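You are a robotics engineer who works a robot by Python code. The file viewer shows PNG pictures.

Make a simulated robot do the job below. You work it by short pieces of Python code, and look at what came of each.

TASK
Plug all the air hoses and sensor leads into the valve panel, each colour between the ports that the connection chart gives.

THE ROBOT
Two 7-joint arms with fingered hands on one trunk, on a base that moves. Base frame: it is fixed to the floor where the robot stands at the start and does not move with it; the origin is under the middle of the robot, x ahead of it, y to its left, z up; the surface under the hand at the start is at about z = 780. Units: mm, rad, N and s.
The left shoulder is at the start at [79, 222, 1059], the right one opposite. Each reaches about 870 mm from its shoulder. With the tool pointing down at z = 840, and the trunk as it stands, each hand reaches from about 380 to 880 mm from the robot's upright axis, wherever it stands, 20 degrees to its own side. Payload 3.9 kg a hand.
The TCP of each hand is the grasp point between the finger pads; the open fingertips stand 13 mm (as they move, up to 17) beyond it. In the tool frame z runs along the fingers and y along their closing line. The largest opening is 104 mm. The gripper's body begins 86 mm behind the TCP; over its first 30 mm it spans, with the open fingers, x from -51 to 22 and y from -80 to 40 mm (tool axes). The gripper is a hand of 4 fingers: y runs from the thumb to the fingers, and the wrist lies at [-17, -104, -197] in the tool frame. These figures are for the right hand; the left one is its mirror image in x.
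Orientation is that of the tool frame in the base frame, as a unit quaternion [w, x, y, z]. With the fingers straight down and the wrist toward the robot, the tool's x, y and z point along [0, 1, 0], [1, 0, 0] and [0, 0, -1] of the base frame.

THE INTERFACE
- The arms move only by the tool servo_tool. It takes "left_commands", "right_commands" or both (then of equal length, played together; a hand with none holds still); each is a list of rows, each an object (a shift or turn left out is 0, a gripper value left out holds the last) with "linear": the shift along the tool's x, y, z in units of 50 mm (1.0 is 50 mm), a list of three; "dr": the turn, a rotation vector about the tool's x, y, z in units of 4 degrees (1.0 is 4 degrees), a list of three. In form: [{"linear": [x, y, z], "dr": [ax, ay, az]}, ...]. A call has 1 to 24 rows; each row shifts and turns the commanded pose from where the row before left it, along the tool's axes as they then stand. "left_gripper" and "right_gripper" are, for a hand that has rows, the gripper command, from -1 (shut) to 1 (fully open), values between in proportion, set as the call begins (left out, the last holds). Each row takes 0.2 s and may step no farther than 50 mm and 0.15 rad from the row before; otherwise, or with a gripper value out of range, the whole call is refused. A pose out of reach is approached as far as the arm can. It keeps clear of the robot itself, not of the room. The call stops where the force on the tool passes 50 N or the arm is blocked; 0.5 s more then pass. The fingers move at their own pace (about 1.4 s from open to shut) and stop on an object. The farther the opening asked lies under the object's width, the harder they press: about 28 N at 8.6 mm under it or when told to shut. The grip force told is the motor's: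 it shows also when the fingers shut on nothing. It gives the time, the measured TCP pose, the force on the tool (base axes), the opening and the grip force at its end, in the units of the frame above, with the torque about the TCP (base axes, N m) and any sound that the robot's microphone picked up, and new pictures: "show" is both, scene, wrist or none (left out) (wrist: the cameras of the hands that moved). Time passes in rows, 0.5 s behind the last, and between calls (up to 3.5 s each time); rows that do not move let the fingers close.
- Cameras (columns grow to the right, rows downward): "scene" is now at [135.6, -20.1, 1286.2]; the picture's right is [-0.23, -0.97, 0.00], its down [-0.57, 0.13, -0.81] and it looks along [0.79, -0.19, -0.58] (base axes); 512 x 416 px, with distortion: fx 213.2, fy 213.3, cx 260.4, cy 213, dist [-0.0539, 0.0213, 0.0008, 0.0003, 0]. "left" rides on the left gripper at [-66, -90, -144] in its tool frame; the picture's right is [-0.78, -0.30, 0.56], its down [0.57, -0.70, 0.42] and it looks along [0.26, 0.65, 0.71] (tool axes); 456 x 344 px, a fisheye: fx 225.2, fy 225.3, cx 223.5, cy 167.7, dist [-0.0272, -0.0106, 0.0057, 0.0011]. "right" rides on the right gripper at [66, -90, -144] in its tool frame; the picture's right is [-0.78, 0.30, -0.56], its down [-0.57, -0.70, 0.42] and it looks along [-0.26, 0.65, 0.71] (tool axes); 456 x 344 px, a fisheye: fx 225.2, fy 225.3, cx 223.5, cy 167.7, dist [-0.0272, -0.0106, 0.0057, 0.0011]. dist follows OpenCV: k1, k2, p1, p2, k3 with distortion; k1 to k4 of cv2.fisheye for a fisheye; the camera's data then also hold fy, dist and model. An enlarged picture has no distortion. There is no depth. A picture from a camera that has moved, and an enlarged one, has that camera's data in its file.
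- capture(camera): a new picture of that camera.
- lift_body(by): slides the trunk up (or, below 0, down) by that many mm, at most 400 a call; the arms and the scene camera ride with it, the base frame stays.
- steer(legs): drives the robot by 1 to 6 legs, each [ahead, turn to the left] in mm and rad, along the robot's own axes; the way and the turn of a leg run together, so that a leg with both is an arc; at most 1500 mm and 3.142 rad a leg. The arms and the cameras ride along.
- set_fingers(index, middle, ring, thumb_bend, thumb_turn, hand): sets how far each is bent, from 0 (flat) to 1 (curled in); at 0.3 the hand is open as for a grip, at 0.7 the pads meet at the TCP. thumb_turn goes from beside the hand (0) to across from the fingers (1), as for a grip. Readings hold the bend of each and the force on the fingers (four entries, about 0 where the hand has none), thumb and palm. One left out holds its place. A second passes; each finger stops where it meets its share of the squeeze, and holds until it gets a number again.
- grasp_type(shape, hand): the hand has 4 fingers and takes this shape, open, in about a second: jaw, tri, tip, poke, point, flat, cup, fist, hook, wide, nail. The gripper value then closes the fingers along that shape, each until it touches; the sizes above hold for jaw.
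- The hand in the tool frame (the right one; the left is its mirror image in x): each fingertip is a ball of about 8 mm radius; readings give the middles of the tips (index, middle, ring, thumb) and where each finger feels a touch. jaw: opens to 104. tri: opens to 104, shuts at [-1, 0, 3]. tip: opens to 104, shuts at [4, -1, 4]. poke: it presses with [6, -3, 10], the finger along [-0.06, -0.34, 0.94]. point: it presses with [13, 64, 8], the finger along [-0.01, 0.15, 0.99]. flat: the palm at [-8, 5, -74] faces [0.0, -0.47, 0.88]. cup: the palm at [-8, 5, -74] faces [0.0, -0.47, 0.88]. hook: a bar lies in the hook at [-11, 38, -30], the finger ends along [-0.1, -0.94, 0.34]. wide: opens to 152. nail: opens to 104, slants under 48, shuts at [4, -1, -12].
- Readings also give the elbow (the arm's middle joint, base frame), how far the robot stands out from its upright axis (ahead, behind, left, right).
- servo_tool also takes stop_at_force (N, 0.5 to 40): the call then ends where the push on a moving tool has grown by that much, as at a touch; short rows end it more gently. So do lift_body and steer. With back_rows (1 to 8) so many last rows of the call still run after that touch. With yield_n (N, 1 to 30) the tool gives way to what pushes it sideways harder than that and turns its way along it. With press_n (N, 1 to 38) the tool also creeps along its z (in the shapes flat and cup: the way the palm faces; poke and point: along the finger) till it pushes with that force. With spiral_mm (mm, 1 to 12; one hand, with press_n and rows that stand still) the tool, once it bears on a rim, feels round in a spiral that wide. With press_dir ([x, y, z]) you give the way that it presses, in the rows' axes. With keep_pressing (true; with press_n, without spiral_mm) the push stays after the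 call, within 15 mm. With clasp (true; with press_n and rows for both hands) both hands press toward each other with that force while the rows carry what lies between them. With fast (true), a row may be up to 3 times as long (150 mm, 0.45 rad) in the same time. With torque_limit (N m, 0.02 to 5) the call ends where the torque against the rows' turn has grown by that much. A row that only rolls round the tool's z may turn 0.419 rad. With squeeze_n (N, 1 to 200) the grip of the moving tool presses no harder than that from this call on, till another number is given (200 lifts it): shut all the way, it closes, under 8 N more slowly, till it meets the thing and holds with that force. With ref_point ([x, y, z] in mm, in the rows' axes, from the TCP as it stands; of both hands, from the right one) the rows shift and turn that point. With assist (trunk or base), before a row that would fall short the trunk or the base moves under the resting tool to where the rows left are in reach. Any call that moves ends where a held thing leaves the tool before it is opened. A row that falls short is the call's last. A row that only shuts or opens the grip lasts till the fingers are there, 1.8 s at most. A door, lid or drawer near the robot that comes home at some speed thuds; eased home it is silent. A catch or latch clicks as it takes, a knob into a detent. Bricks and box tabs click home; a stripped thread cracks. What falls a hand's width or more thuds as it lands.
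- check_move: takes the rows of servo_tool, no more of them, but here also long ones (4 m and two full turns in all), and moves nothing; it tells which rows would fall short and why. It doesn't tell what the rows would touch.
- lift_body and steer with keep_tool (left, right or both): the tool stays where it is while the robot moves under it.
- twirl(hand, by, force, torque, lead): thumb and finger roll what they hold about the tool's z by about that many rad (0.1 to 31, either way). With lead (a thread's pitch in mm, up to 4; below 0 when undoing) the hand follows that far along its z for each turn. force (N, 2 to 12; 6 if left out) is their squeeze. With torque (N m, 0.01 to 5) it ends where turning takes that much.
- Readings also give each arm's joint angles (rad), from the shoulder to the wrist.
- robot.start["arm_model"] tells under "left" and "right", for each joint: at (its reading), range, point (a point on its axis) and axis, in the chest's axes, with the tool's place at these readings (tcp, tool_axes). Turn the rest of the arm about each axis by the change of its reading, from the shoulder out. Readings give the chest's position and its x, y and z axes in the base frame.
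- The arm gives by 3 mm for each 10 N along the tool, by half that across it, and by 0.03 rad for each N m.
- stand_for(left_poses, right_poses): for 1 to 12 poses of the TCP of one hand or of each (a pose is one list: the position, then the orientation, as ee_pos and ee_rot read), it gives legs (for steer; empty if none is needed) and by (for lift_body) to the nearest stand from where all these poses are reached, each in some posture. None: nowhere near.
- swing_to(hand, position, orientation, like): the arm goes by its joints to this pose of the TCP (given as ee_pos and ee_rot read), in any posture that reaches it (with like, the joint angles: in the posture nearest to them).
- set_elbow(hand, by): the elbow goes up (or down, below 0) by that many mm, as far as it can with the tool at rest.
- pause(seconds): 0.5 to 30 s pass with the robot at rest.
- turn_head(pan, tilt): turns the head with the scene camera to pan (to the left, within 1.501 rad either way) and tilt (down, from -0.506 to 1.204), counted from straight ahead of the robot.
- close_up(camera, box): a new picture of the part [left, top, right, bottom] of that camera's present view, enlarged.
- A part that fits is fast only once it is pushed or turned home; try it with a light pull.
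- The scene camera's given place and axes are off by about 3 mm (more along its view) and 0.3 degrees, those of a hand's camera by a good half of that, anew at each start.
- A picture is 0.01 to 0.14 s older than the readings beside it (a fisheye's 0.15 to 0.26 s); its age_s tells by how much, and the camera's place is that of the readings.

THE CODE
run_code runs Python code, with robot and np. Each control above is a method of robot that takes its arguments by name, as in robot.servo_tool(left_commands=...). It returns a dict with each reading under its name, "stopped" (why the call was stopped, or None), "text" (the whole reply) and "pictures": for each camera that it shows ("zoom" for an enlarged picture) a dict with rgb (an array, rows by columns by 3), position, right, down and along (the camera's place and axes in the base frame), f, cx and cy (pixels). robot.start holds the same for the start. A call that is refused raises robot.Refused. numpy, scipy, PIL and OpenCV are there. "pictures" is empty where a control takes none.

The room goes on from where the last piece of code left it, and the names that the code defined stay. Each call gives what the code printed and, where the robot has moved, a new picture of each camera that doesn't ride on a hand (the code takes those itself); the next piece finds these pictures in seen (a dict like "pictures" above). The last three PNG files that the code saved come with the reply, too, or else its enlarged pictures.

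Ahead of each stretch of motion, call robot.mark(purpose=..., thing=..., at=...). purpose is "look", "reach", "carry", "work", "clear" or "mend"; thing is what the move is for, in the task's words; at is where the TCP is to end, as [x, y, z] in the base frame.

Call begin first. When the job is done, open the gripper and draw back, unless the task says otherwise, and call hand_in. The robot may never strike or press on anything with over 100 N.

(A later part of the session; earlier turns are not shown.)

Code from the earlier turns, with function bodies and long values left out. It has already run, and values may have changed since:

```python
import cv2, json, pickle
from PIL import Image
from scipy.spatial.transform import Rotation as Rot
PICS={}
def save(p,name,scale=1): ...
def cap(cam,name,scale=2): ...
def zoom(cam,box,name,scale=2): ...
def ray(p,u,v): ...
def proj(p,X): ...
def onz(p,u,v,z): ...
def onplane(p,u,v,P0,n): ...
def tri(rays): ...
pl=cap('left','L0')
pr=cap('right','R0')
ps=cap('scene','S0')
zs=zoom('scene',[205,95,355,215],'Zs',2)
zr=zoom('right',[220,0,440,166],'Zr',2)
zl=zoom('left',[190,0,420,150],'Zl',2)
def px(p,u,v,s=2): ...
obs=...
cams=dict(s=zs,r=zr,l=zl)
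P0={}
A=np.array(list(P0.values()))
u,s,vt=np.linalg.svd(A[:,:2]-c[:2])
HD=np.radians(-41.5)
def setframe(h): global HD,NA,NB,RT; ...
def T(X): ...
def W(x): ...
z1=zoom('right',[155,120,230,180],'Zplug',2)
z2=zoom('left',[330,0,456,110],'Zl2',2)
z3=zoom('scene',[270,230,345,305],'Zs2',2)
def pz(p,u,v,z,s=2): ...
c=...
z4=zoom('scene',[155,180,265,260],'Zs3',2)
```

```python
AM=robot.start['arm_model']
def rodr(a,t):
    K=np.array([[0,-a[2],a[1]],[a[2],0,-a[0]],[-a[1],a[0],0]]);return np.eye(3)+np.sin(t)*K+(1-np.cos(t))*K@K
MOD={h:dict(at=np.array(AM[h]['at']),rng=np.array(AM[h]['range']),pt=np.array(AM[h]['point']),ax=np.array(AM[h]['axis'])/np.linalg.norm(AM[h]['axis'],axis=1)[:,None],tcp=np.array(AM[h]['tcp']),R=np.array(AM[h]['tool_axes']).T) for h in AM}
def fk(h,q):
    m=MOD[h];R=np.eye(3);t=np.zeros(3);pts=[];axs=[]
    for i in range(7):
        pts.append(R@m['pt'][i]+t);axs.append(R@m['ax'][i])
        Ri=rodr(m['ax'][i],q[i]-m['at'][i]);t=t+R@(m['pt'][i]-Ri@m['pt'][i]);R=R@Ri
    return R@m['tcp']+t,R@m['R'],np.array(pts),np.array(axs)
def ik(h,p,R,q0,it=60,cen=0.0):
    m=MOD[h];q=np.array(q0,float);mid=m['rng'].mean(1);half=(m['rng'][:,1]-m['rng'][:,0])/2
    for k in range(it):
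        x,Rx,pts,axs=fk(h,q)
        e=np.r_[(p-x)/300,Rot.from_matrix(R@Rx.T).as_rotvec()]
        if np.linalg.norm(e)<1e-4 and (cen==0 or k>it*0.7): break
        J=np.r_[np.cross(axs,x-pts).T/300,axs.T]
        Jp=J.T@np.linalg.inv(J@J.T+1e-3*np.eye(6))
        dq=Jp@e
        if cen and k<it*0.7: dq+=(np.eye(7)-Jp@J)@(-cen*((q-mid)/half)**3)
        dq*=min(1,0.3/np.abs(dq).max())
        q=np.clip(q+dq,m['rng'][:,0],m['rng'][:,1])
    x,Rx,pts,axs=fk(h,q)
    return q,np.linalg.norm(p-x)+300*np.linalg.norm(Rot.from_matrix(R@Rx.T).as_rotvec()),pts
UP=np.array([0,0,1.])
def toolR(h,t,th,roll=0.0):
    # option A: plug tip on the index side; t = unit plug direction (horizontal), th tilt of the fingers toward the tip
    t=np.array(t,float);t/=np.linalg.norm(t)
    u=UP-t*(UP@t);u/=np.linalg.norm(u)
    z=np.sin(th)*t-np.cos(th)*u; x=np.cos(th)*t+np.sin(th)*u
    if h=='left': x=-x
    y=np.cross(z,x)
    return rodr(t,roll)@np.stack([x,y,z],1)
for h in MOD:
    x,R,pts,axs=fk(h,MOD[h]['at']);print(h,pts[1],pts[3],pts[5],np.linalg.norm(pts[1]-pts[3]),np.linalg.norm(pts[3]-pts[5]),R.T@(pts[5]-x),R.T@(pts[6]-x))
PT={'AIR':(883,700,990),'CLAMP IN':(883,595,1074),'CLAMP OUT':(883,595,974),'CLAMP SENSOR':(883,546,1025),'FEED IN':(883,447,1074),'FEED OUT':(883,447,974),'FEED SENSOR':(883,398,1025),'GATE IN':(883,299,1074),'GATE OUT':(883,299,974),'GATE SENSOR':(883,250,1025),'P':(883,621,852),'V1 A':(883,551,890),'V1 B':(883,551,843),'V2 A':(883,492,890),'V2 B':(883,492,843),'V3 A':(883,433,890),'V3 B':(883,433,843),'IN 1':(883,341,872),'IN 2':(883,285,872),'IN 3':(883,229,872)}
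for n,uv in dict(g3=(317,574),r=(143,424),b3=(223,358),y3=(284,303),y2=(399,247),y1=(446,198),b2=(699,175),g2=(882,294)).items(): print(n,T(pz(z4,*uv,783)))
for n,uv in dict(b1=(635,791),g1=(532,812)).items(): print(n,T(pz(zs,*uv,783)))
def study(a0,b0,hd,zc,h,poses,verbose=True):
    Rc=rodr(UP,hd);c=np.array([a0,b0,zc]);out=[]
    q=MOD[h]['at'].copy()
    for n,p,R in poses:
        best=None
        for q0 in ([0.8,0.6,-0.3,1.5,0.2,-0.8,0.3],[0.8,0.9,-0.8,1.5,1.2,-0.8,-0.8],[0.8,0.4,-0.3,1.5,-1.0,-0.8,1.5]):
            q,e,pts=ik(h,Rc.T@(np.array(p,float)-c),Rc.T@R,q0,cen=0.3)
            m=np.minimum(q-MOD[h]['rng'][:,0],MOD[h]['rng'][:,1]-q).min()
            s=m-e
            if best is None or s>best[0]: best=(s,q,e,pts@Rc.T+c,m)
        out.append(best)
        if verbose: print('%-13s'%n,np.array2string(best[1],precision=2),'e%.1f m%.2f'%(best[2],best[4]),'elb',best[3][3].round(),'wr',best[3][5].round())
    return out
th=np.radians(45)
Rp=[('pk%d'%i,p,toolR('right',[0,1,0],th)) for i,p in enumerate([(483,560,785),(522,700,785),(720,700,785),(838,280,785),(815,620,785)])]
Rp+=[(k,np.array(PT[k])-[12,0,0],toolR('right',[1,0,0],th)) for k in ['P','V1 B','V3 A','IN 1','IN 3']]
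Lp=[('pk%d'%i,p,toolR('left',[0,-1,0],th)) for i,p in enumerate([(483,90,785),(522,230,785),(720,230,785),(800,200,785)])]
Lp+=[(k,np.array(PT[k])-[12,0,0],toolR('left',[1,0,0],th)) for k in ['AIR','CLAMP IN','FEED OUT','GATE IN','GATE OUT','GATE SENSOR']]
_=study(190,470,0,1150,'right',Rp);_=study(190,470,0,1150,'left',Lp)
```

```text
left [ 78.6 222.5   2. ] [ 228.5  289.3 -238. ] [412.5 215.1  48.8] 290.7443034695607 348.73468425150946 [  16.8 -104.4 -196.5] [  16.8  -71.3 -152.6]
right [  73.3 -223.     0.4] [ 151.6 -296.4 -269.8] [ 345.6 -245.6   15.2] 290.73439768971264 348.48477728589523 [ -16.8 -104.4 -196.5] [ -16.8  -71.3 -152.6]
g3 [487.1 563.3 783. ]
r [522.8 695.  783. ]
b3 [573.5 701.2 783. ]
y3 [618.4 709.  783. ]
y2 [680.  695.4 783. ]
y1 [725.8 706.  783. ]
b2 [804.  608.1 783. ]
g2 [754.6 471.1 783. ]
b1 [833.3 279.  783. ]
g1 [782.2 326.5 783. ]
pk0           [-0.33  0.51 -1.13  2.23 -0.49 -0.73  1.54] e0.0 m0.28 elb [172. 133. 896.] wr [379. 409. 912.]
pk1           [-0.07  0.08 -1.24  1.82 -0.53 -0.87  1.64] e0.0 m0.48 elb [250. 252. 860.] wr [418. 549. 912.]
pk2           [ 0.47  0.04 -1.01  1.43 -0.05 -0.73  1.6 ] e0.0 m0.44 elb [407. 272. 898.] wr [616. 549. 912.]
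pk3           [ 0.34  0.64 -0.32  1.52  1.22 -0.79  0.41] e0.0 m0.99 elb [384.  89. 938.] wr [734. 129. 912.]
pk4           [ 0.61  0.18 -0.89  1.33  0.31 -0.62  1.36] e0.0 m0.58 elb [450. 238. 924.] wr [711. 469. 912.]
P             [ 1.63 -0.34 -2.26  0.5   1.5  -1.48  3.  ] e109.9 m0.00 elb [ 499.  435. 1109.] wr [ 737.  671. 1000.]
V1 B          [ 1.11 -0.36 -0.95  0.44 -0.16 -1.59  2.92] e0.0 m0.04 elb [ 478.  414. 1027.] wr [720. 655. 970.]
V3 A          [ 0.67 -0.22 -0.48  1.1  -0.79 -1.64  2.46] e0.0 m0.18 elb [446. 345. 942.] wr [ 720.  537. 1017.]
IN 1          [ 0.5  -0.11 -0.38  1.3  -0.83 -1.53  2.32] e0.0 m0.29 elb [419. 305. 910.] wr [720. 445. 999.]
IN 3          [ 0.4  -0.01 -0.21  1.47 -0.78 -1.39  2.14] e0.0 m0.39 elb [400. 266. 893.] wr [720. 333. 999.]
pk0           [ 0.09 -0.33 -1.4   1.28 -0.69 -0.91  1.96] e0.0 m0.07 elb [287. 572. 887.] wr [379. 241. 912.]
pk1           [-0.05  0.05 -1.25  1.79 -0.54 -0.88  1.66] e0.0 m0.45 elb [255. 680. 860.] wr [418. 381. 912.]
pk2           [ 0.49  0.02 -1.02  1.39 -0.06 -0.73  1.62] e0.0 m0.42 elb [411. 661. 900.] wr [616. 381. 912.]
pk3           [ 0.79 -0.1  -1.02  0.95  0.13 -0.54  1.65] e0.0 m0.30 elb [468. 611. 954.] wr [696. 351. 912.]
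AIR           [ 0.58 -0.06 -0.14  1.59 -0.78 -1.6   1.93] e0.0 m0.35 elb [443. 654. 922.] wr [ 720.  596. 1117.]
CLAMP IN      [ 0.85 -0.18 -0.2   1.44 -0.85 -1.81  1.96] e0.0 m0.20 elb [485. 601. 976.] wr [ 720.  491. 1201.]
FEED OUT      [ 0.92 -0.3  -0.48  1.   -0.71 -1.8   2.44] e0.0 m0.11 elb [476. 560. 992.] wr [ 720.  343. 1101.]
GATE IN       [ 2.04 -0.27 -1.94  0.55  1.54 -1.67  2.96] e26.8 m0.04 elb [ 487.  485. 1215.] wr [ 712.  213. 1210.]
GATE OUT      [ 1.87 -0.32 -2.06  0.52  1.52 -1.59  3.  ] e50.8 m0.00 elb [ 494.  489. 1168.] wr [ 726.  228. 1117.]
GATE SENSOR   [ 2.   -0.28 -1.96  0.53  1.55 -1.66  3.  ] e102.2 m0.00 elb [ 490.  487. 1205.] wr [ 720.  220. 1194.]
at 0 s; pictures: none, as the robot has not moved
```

```python
th=np.radians(45)
def poses(ro):
    Rp=[('pk%d'%i,p,toolR('right',[0,1,0],th)) for i,p in enumerate([(487,563,783),(522,700,783),(726,706,783),(755,471,783),(804,608,783)])]
    Rp+=[(k,np.array(PT[k])-[12,0,0],toolR('right',[1,0,0],th,ro)) for k in ['P','V1 B','V3 A','IN 1','IN 3']]
    Lp=[('pk%d'%i,p,toolR('left',[0,-1,0],th)) for i,p in enumerate([(483,90,785),(522,230,785),(720,230,785),(800,200,785)])]
    Lp+=[(k,np.array(PT[k])-[12,0,0],toolR('left',[1,0,0],th,-ro)) for k in ['AIR','CLAMP IN','FEED OUT','GATE IN','GATE OUT','GATE SENSOR']]
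    return Rp,Lp
Rp,Lp=poses(np.radians(40))
for st in [(190,480,0,1190),(190,500,0,1150)]:
    print(st);_=study(*st,'right',Rp);_=study(*st,'left',Lp)
st=(190,500,-0.35,1190);print(st);_=study(*st,'left',Lp)
```

```text
(190, 480, 0, 1190)
pk0           [-0.37  0.49 -1.07  2.11 -0.5  -0.59  1.54] e0.0 m0.40 elb [162. 148. 938.] wr [383. 412. 910.]
pk1           [-0.12  0.1  -1.2   1.73 -0.58 -0.74  1.66] e0.0 m0.50 elb [235. 257. 900.] wr [418. 549. 910.]
pk2           [ 0.44  0.   -0.99  1.29 -0.09 -0.6   1.59] e0.0 m0.41 elb [398. 291. 934.] wr [622. 555. 910.]
pk3           [ 0.23  0.5  -0.72  1.72  0.51 -0.58  1.05] e0.0 m0.79 elb [353. 139. 940.] wr [651. 320. 910.]
pk4           [ 0.52  0.19 -0.87  1.3   0.29 -0.54  1.3 ] e0.0 m0.59 elb [428. 241. 949.] wr [700. 457. 910.]
P             [ 1.45  0.09 -1.78  1.08  0.95 -1.1  -2.6 ] e0.0 m0.41 elb [ 554.  337. 1144.] wr [ 720.  619. 1017.]
V1 B          [ 1.45  0.32 -1.84  1.34  0.88 -1.06 -2.52] e0.0 m0.49 elb [ 567.  272. 1160.] wr [ 720.  549. 1008.]
V3 A          [ 1.5   0.73 -1.86  1.7   0.83 -1.02 -2.54] e0.0 m0.46 elb [ 554.  164. 1210.] wr [ 720.  431. 1055.]
IN 1          [ 1.41  0.95 -1.87  1.77  0.72 -0.91 -2.61] e0.0 m0.39 elb [ 524.  103. 1206.] wr [ 720.  339. 1037.]
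IN 3          [ 0.35  0.03  0.01  1.61 -0.11 -1.36  2.16] e0.0 m0.43 elb [392. 257. 929.] wr [ 720.  227. 1036.]
pk0           [ 0.08 -0.37 -1.38  1.09 -0.79 -0.79  2.07] e0.0 m0.03 elb [284. 571. 932.] wr [379. 241. 912.]
pk1           [-0.07  0.02 -1.23  1.64 -0.61 -0.76  1.72] e0.0 m0.42 elb [248. 681. 900.] wr [418. 381. 912.]
pk2           [ 0.47 -0.05 -1.02  1.23 -0.13 -0.61  1.65] e0.0 m0.35 elb [402. 653. 938.] wr [616. 381. 912.]
pk3           [ 0.81 -0.22 -1.01  0.7   0.05 -0.38  1.69] e0.0 m0.18 elb [ 458.  589. 1000.] wr [696. 351. 912.]
AIR           [ 0.54 -0.03  0.03  1.73 -0.17 -1.66  2.14] e0.0 m0.35 elb [437. 680. 956.] wr [ 720.  702. 1154.]
CLAMP IN      [ 0.76 -0.17 -0.06  1.67 -0.31 -1.83  2.26] e0.0 m0.18 elb [473. 624. 998.] wr [ 720.  597. 1238.]
FEED OUT      [ 1.67  0.6  -1.76  1.66  1.06 -1.15 -2.59] e0.0 m0.41 elb [ 564.  744. 1251.] wr [ 720.  449. 1138.]
GATE IN       [ 1.84  0.17 -1.57  1.17  1.28 -1.34 -2.77] e0.0 m0.24 elb [ 553.  610. 1266.] wr [ 720.  301. 1238.]
GATE OUT      [ 1.69  0.09 -1.67  1.12  1.15 -1.23 -2.68] e0.0 m0.32 elb [ 556.  603. 1213.] wr [ 720.  301. 1138.]
GATE SENSOR   [ 1.77 -0.1  -1.57  0.82  1.23 -1.29 -2.83] e0.0 m0.18 elb [ 530.  547. 1219.] wr [ 720.  252. 1189.]
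(190, 500, 0, 1150)
pk0           [-0.35  0.59 -1.08  2.28 -0.44 -0.68  1.53] e0.0 m0.24 elb [169. 141. 909.] wr [383. 412. 910.]
pk1           [-0.11  0.16 -1.21  1.91 -0.51 -0.85  1.59] e0.0 m0.56 elb [237. 259. 861.] wr [418. 549. 910.]
pk2           [ 0.44  0.09 -0.98  1.48 -0.   -0.72  1.54] e0.0 m0.49 elb [403. 286. 894.] wr [622. 555. 910.]
pk3           [ 0.21  0.55 -0.64  1.85  0.57 -0.69  1.02] e0.0 m0.66 elb [348. 144. 906.] wr [651. 320. 910.]
pk4           [ 0.51  0.27 -0.84  1.47  0.35 -0.64  1.28] e0.0 m0.67 elb [429. 236. 913.] wr [700. 457. 910.]
P             [ 1.55  0.22 -1.78  1.27  1.   -1.13 -2.57] e0.0 m0.43 elb [ 566.  328. 1141.] wr [ 720.  619. 1017.]
V1 B          [ 1.53  0.44 -1.83  1.48  0.92 -1.08 -2.52] e0.0 m0.48 elb [ 570.  266. 1153.] wr [ 720.  549. 1008.]
V3 A          [ 1.55  0.84 -1.82  1.8   0.88 -1.05 -2.61] e0.0 m0.40 elb [ 543.  161. 1194.] wr [ 720.  431. 1055.]
IN 1          [ 0.42 -0.06 -0.14  1.63 -0.23 -1.48  2.31] e0.0 m0.34 elb [405. 310. 897.] wr [ 720.  339. 1036.]
IN 3          [ 0.41  0.05  0.07  1.67 -0.08 -1.46  2.11] e0.0 m0.45 elb [406. 272. 896.] wr [ 720.  227. 1036.]
pk0           [ 0.2  -0.4  -1.43  1.13 -0.65 -0.91  2.06] e14.5 m0.00 elb [308. 581. 901.] wr [380. 245. 906.]
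pk1           [-0.   -0.02 -1.27  1.69 -0.56 -0.89  1.71] e0.0 m0.38 elb [268. 688. 862.] wr [418. 381. 912.]
pk2           [ 0.55 -0.05 -1.05  1.28 -0.08 -0.71  1.69] e0.0 m0.35 elb [421. 668. 910.] wr [616. 381. 912.]
pk3           [ 0.87 -0.2  -1.06  0.78  0.12 -0.48  1.73] e0.0 m0.20 elb [471. 610. 972.] wr [696. 351. 912.]
AIR           [ 0.63 -0.07  0.04  1.74 -0.22 -1.75  2.14] e0.0 m0.26 elb [455. 683. 932.] wr [ 720.  702. 1154.]
CLAMP IN      [ 0.88 -0.21 -0.02  1.62 -0.36 -1.89  2.26] e0.0 m0.12 elb [488. 626. 983.] wr [ 720.  597. 1238.]
FEED OUT      [ 1.73  0.57 -1.71  1.63  1.14 -1.21 -2.63] e0.0 m0.37 elb [ 563.  751. 1228.] wr [ 720.  449. 1138.]
GATE IN       [ 1.89  0.1  -1.5   1.03  1.32 -1.39 -2.85] e0.0 m0.16 elb [ 542.  605. 1235.] wr [ 720.  301. 1238.]
GATE OUT      [ 1.75  0.04 -1.61  1.04  1.21 -1.28 -2.74] e0.0 m0.26 elb [ 548.  605. 1188.] wr [ 720.  301. 1138.]
GATE SENSOR   [ 1.85 -0.24 -1.51  0.57  1.29 -1.32 -2.96] e0.0 m0.04 elb [ 503.  530. 1186.] wr [ 720.  252. 1189.]
(190, 500, -0.35, 1190)
pk0           [ 0.14 -0.22 -1.2   1.25 -0.81 -0.94  2.19] e0.0 m0.18 elb [345. 583. 918.] wr [379. 241. 912.]
pk1           [-0.18  0.11 -1.05  1.76 -0.77 -0.82  1.9 ] e0.0 m0.51 elb [298. 703. 902.] wr [418. 381. 912.]
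pk2           [ 0.23  0.13 -0.75  1.49 -0.27 -0.7   1.67] e0.0 m0.53 elb [420. 667. 913.] wr [616. 381. 912.]
pk3           [ 0.49  0.08 -0.7   1.16 -0.13 -0.59  1.65] e0.0 m0.48 elb [479. 620. 944.] wr [696. 351. 912.]
AIR           [ 0.46 -0.1   0.48  2.   -0.36 -1.72  1.91] e0.0 m0.29 elb [466. 606. 941.] wr [ 720.  702. 1154.]
CLAMP IN      [ 1.27  1.62 -1.29  2.23  1.08 -1.32 -2.83] e0.0 m0.17 elb [ 531.  893. 1265.] wr [ 720.  597. 1238.]
FEED OUT      [ 1.49  1.1  -1.68  1.98  0.93 -1.3  -2.48] e0.0 m0.53 elb [ 622.  770. 1242.] wr [ 720.  449. 1138.]
GATE IN       [ 1.76  0.69 -1.63  1.59  1.25 -1.43 -2.55] e0.0 m0.46 elb [ 628.  638. 1287.] wr [ 720.  301. 1238.]
GATE OUT      [ 1.61  0.62 -1.71  1.55  1.1  -1.33 -2.45] e0.0 m0.56 elb [ 635.  628. 1236.] wr [ 720.  301. 1138.]
GATE SENSOR   [ 1.7   0.48 -1.65  1.38  1.2  -1.39 -2.53] e0.0 m0.47 elb [ 623.  585. 1252.] wr [ 720.  252. 1189.]
at 0 s; pictures: none, as the robot has not moved
```

```python
from scipy.optimize import least_squares
def endpose(legs,x=0,y=0,h=0):
    for d,t in legs:
        if abs(t)<1e-9: x+=d*np.cos(h);y+=d*np.sin(h)
        else: r=d/t;x+=r*(np.sin(h+t)-np.sin(h));y-=r*(np.cos(h+t)-np.cos(h))
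        h+=t
    return np.array([x,y,h])
goal=W([190,530,0])
f=lambda v:(endpose([[100,v[0]],[v[1],0],[60,HD-v[0]]])[:2]-goal[:2])
s=least_squares(f,[0.6,400]).x
legs=[[100,float(s[0])],[float(s[1]),0],[60,float(HD-s[0])]];print(legs,goal)
LOG=[]
def st(r):
    global S
    S=r;LOG.append({k:v for k,v in r.items() if k not in('pictures','text')})
    if r.get('stopped'): print('STOPPED:',r['stopped'])
    return r
robot.mark(purpose='reach',thing='the valve panel and its leads',at=W([640,302,1015]).tolist())
r=st(robot.lift_body(by=140));print(r['right_ee_pos'],r['left_ee_pos'])
S1=dict(scene=cap('scene','S1'),zs=zoom('scene',[200,120,350,250],'Zs_1'),zr=zoom('right',[190,0,400,166],'Zr_1'),zl=zoom('left',[230,0,440,150],'Zl_1'))
r=st(robot.steer(legs=legs));print(r['text'])
r=st(robot.turn_head(pan=-0.05,tilt=0.72));print(r['head pan, tilt'])
ps2=cap('scene','S2');pl2=cap('left','L2');pr2=cap('right','R2')
```

```text
[[100, 0.6169671413668267], [421.99202812896107, 0], [60, -1.3412787809444735]] [493.5 271.    0. ]
[450.6, -228.4, 1013.4] [517.9, 198.3, 1047.9]
time: 10.0
left_ee_pos: [1019.5, 65.0, 1047.4]
left_ee_rot: [0.0, 0.917, 0.4, 0.0]
left_force: [0.9, -0.3, 0.9]
left_ft_torque: [0.02, 0.01, -0.01]
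left_grip_width: 104.2
left_grip_force: 0.1
left_shape: jaw
left_bend: [0.3, 0.3, 0.3, 0.3, 0.98]
left_finger forces: [0.0, 0.0, 0.0, 0.0, 0.0, 0.0]
left_fingertips: [[-11.9, 59.0, 2.4], [11.8, 59.9, 3.9], [35.0, 59.9, -0.2], [0.1, -59.6, 1.2]]
left_joint angles: [0.442, 0.291, -0.164, 2.278, 0.211, -2.011, 0.436]
left_elbow: [868.0, 324.7, 958.6]
right_ee_pos: [678.4, -202.8, 1014.5]
right_ee_rot: [-0.001, 0.917, 0.399, 0.0]
right_force: [0.2, -0.4, 0.0]
right_ft_torque: [-0.01, -0.02, 0.02]
right_grip_width: 103.5
right_grip_force: 0.0
right_shape: jaw
right_bend: [0.3, 0.3, 0.3, 0.3, 0.98]
right_finger forces: [0.0, 0.0, 0.0, 0.0, 0.1, 0.0]
right_fingertips: [[12.4, 58.2, 3.0], [-11.0, 60.1, 4.4], [-35.8, 60.1, -0.1], [-0.3, -60.1, 0.9]]
right_joint angles: [0.175, 0.278, -0.126, 2.508, 0.175, -1.99, 0.356]
right_elbow: [411.2, -49.1, 924.5]
trunk travel left (down, up): [-649.0, 291.0]
robot x, y, heading: [502.2, 273.0, -0.75]
stands out: [595.0, 235.0, 354.0, 358.0]
chest position: [503.6, 271.4, 1196.7]
chest axes: [[0.732, -0.6813, -0.0005], [0.6813, 0.732, -0.0003], [0.0006, -0.0001, 1.0]]
head pan, tilt: [-0.232, 0.62]
[-0.051, 0.721]
at 11 s; pictures: scene, S2.png, L2.png, R2.png
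```

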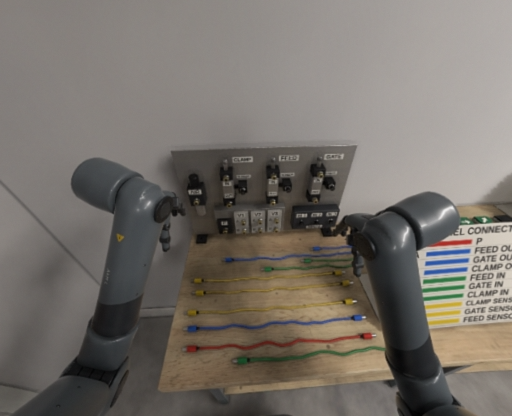

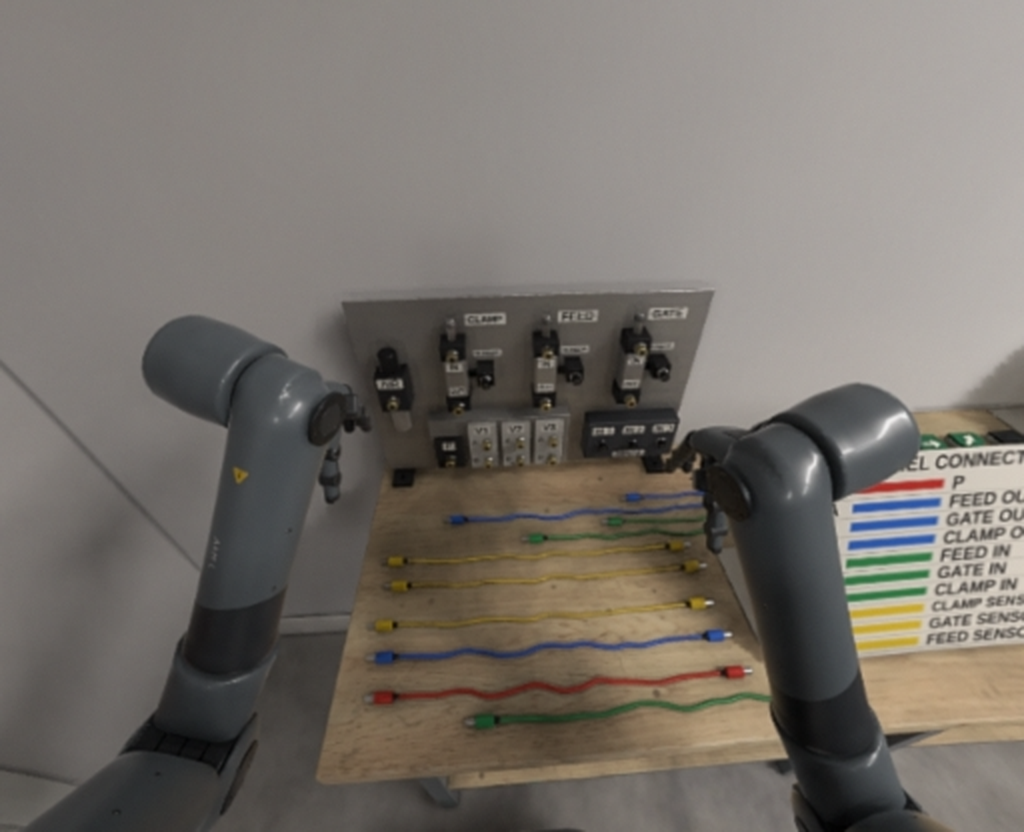

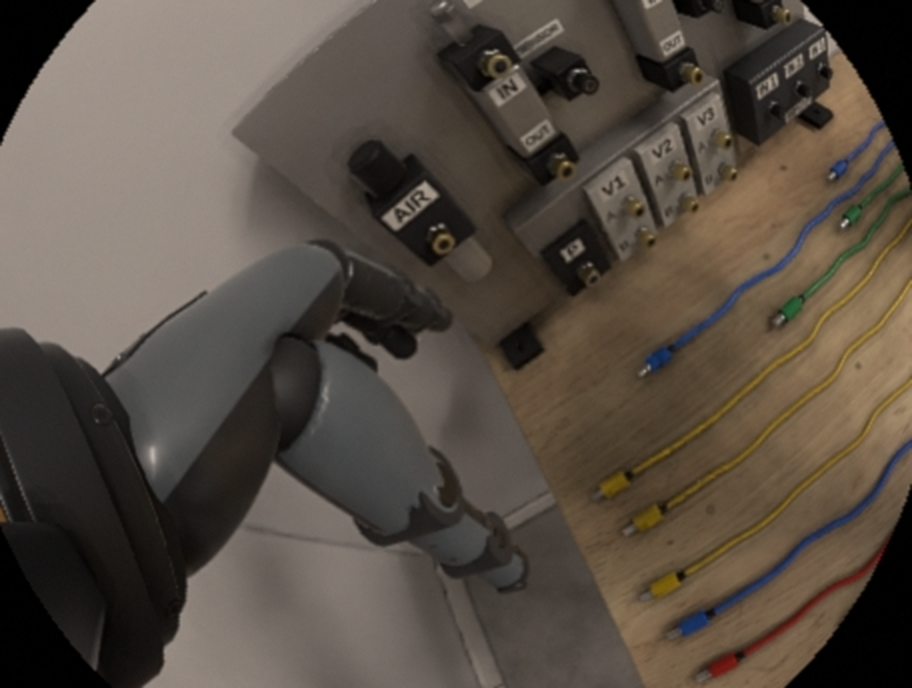

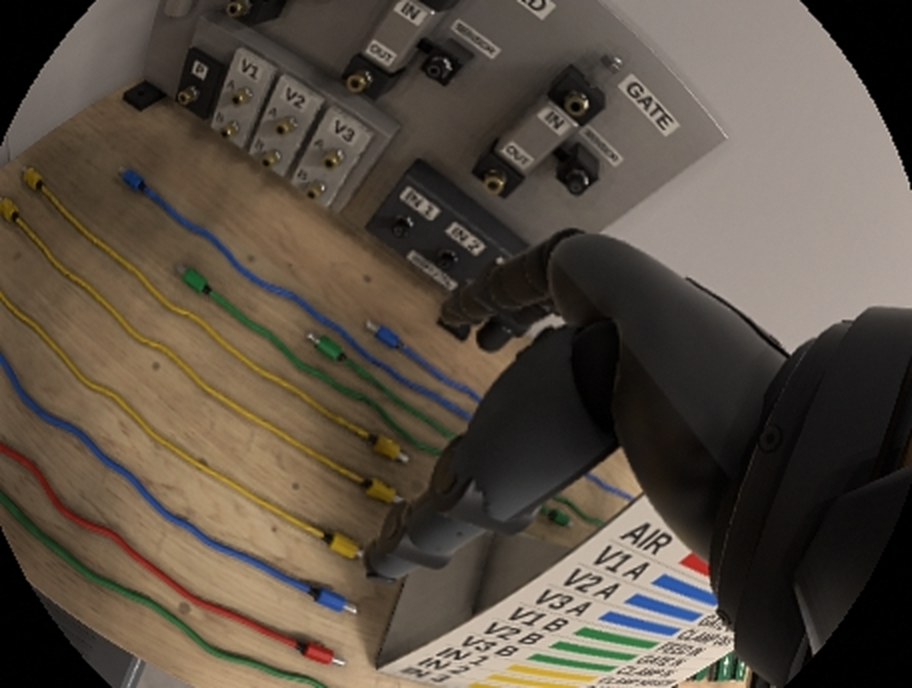

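```python
zch=zoom('right',[180,240,380,344],'Zchart',2)
zs2=zoom('scene',[180,150,270,240],'Zs2a',2)
zs3=zoom('scene',[258,150,348,240],'Zs2b',2)
```

```text
at 11 s; pictures: Zchart.png, Zs2a.png, Zs2b.png
```

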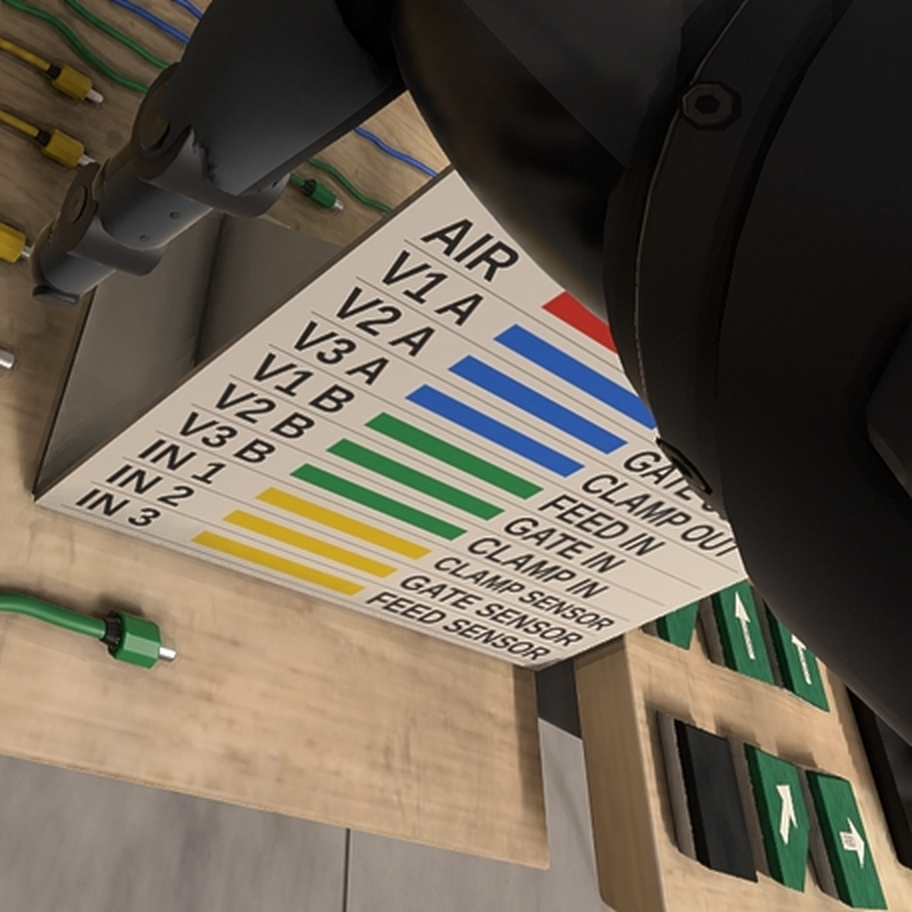

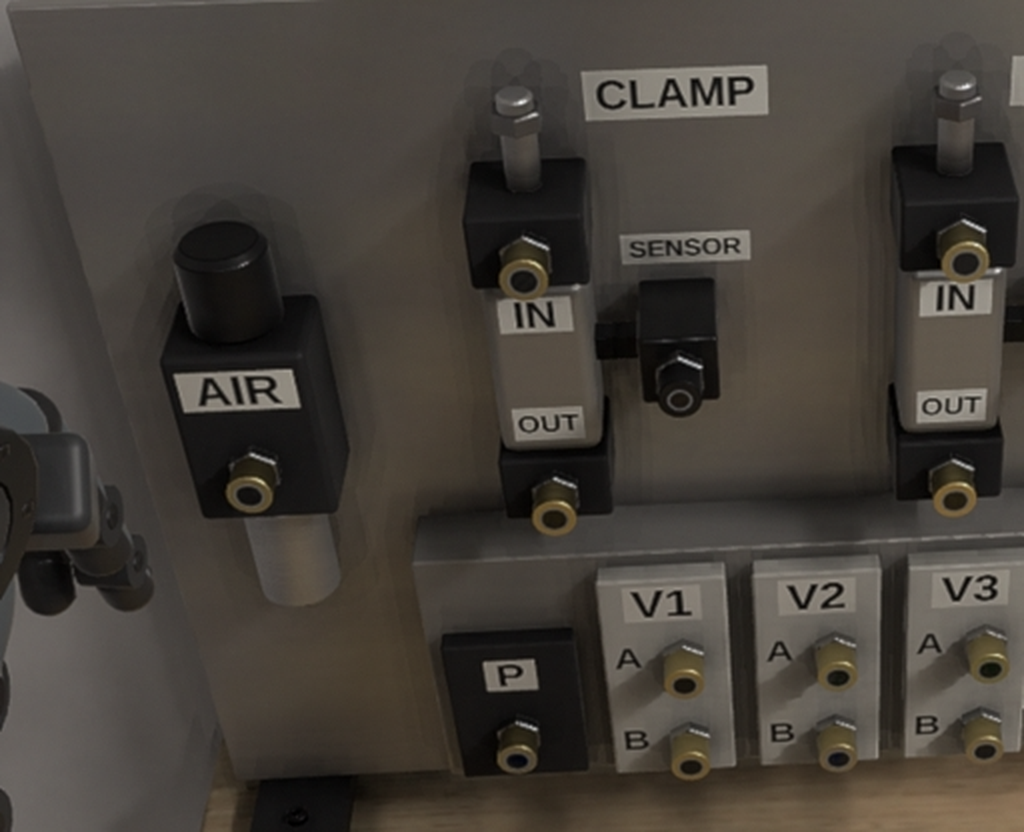

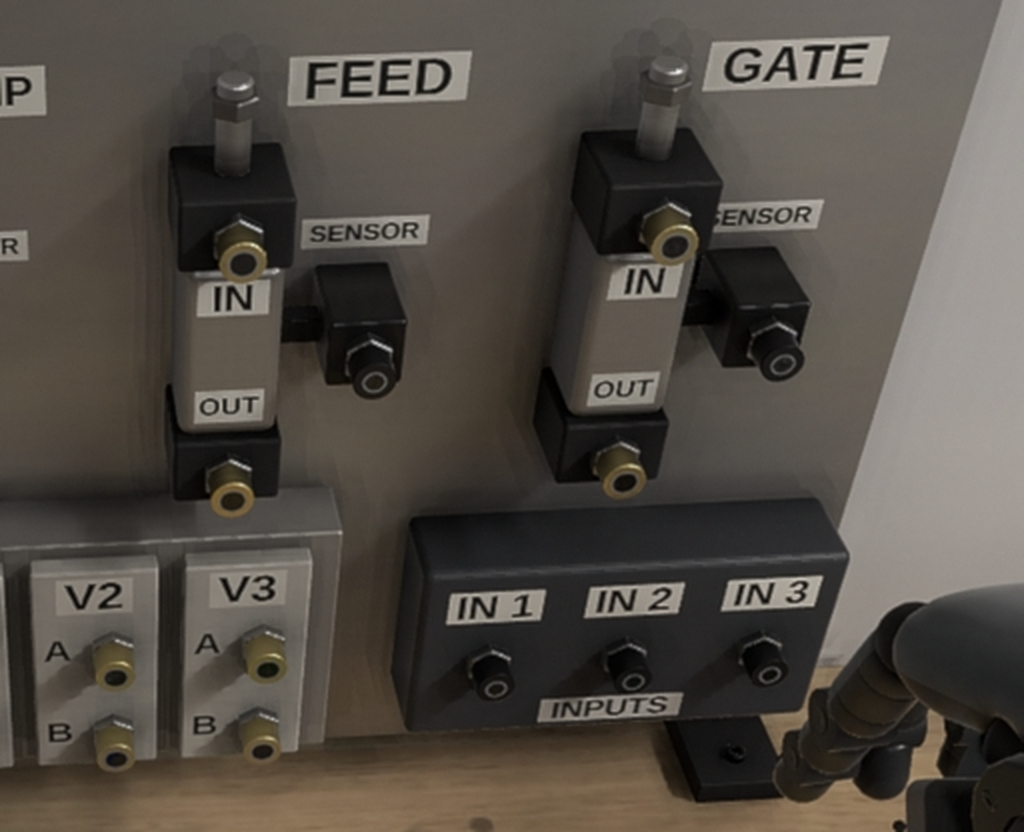

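```python
zl2=zoom('left',[205,0,395,160],'Zl2a',2)
zr2=zoom('right',[80,0,310,150],'Zr2a',2)
zl3=zoom('left',[320,0,430,100],'Zl2b',2)
```

```text
at 11 s; pictures: Zl2a.png, Zr2a.png, Zl2b.png
```

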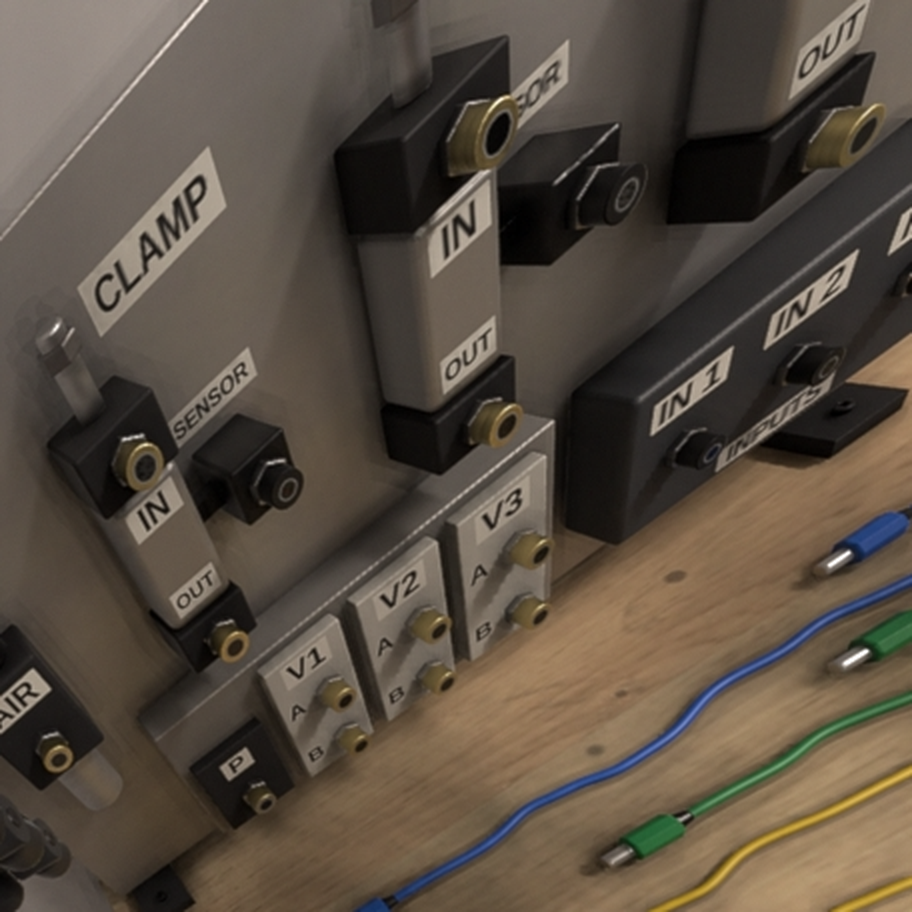

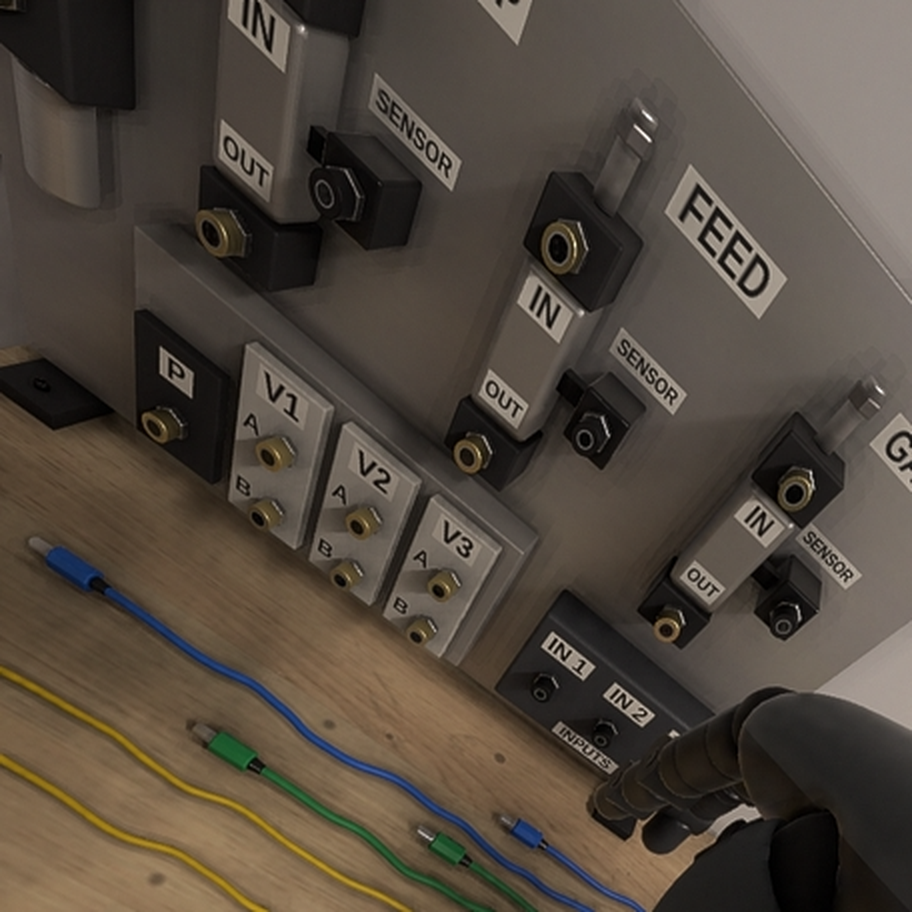

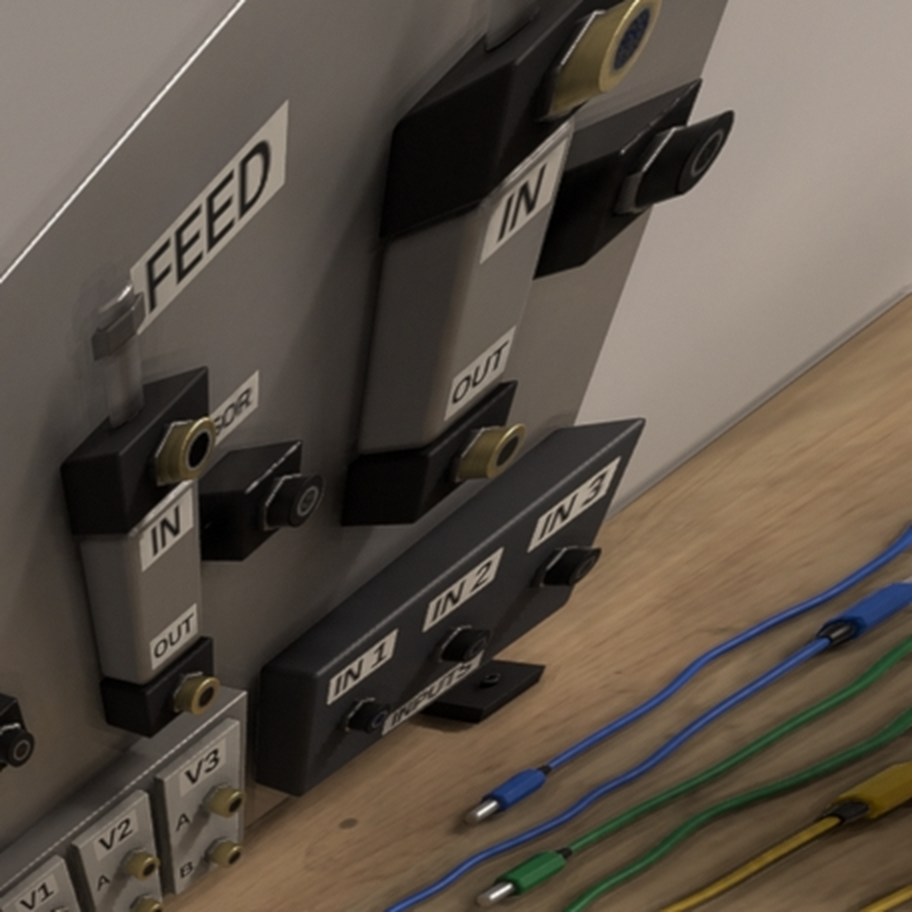

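```python
o2={
'AIR':dict(sa=(249,494),la=(57,759)),
'CLAMP IN':dict(sa=(523,279),la=(144,468)),
'CLAMP OUT':dict(sa=(554,518),la=(233,646),r=(210,234)),
'CLAMP SENSOR':dict(sa=(680,400),la=(287,489),r=(323,193)),
'FEED IN':dict(sa=(965,263),sb=(243,263),la=(497,132),r=(558,248),lb=(199,449)),
'FEED OUT':dict(sa=(954,501),sb=(232,501),la=(505,425),r=(466,456),lb=(203,695)),
'FEED SENSOR':dict(sb=(374,382),la=(628,193),r=(585,439),lb=(307,501)),
'GATE IN':dict(sb=(674,247),r=(794,492),lb=(631,40)),
'GATE OUT':dict(sb=(625,482),la=(862,135),r=(667,630),lb=(507,451)),
'GATE SENSOR':dict(sb=(783,364),r=(783,626),lb=(708,153)),
'P':dict(sa=(517,760),la=(265,803),r=(156,427)),
'V1 A':dict(sa=(684,685),la=(344,697),r=(268,455)),
'V1 B':dict(sa=(691,767),la=(359,744),r=(259,517)),
'V2 A':dict(sa=(837,677),sb=(114,678),la=(437,627),r=(358,524)),
'V2 B':dict(sa=(838,758),sb=(115,759),la=(443,681),r=(341,576)),
'V3 A':dict(sa=(989,669),sb=(267,670),la=(540,552),r=(440,587)),
'V3 B':dict(sa=(985,751),sb=(262,751),la=(538,614),r=(417,634)),
'IN 1':dict(sb=(495,689),la=(711,453),r=(540,690)),
'IN 2':dict(sb=(632,681),la=(830,366),r=(601,738),lb=(480,646)),
'IN 3':dict(sb=(769,674),lb=(586,567)),
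}
c2=dict(sa=zs2,sb=zs3,la=zl2,r=zr2,lb=zl3)
P2={}
for k,o in o2.items():
    X,e=tri([px(c2[c],*uv) for c,uv in o.items()]); P2[k]=X; print('%-13s'%k,T(X),np.array(e))
def rect(p,C,ex,ey,half=14,res=0.2):
    n=int(round(2*half/res))+1;g=(np.arange(n)-(n-1)/2)*res
    X=C+g[None,:,None]*ex+g[:,None,None]*ey
    uv=proj(p,X.reshape(-1,3)).reshape(n,n,2).astype(np.float32)
    return cv2.remap(p['rgb'],uv[...,0],uv[...,1],cv2.INTER_CUBIC)
rows=[]
for k in ['CLAMP OUT','FEED IN','V2 B','FEED SENSOR','IN 2']:
    row=[]
    for c in ['sa' if 'sa' in o2[k] else 'sb','la','r']:
        o,d=px(c2[c],*o2[k][c]);C=o+d*((P2[k]-o)@NA)/(d@NA)
        row.append(rect(c2[c],C,-NB,-UP))
    rows.append(np.vstack(row))
im=np.hstack(rows);Image.fromarray(np.clip(im*1.6,0,255).astype(np.uint8)).resize((im.shape[1]*3//2,im.shape[0]*3//2)).save('rect.png')
```

```text
AIR           [920.2 709.2 961.4] [2.5 2.5]
CLAMP IN      [ 889.7  595.  1069.6] [2.6 2.6]
CLAMP OUT     [884.5 595.3 973.7] [4.6 2.6 2.6]
CLAMP SENSOR  [ 883.2  547.1 1024.2] [4.4 2.5 2.8]
FEED IN       [ 883.8  449.4 1073.5] [3.4 3.4 2.3 3.6 1.9]
FEED OUT      [884.9 449.3 972.3] [4.1 4.1 1.8 4.  2.8]
FEED SENSOR   [ 884.2  401.4 1023.6] [4.3 0.8 3.3 1.3]
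GATE IN       [ 882.1  304.9 1074.7] [4.  3.3 2.1]
GATE OUT      [885.  303.  972.8] [4.2 0.9 3.6 0.7]
GATE SENSOR   [ 882.5  255.9 1024.2] [3.7 3.2 1.5]
P             [885.3 622.  849.7] [5.2 2.  3.9]
V1 A          [884.2 552.8 888.4] [5.4 2.3 3.4]
V1 B          [885.4 552.9 840.6] [5.6 2.  4.1]
V2 A          [883.5 492.2 887.4] [4.  4.3 3.3 5.3]
V2 B          [884.7 492.4 840.5] [4.5 4.7 3.4 6.1]
V3 A          [883.  432.  887.7] [3.8 4.2 2.6 6. ]
V3 B          [884.2 431.6 840.3] [4.2 4.1 2.8 5.9]
IN 1          [883.1 339.9 871.2] [5.2 1.5 4.9]
IN 2          [883.2 283.  870.5] [4.2 0.7 4.6 0.8]
IN 3          [886.1 221.5 864.1] [1.4 1.4]
at 11 s; pictures: rect.png
```

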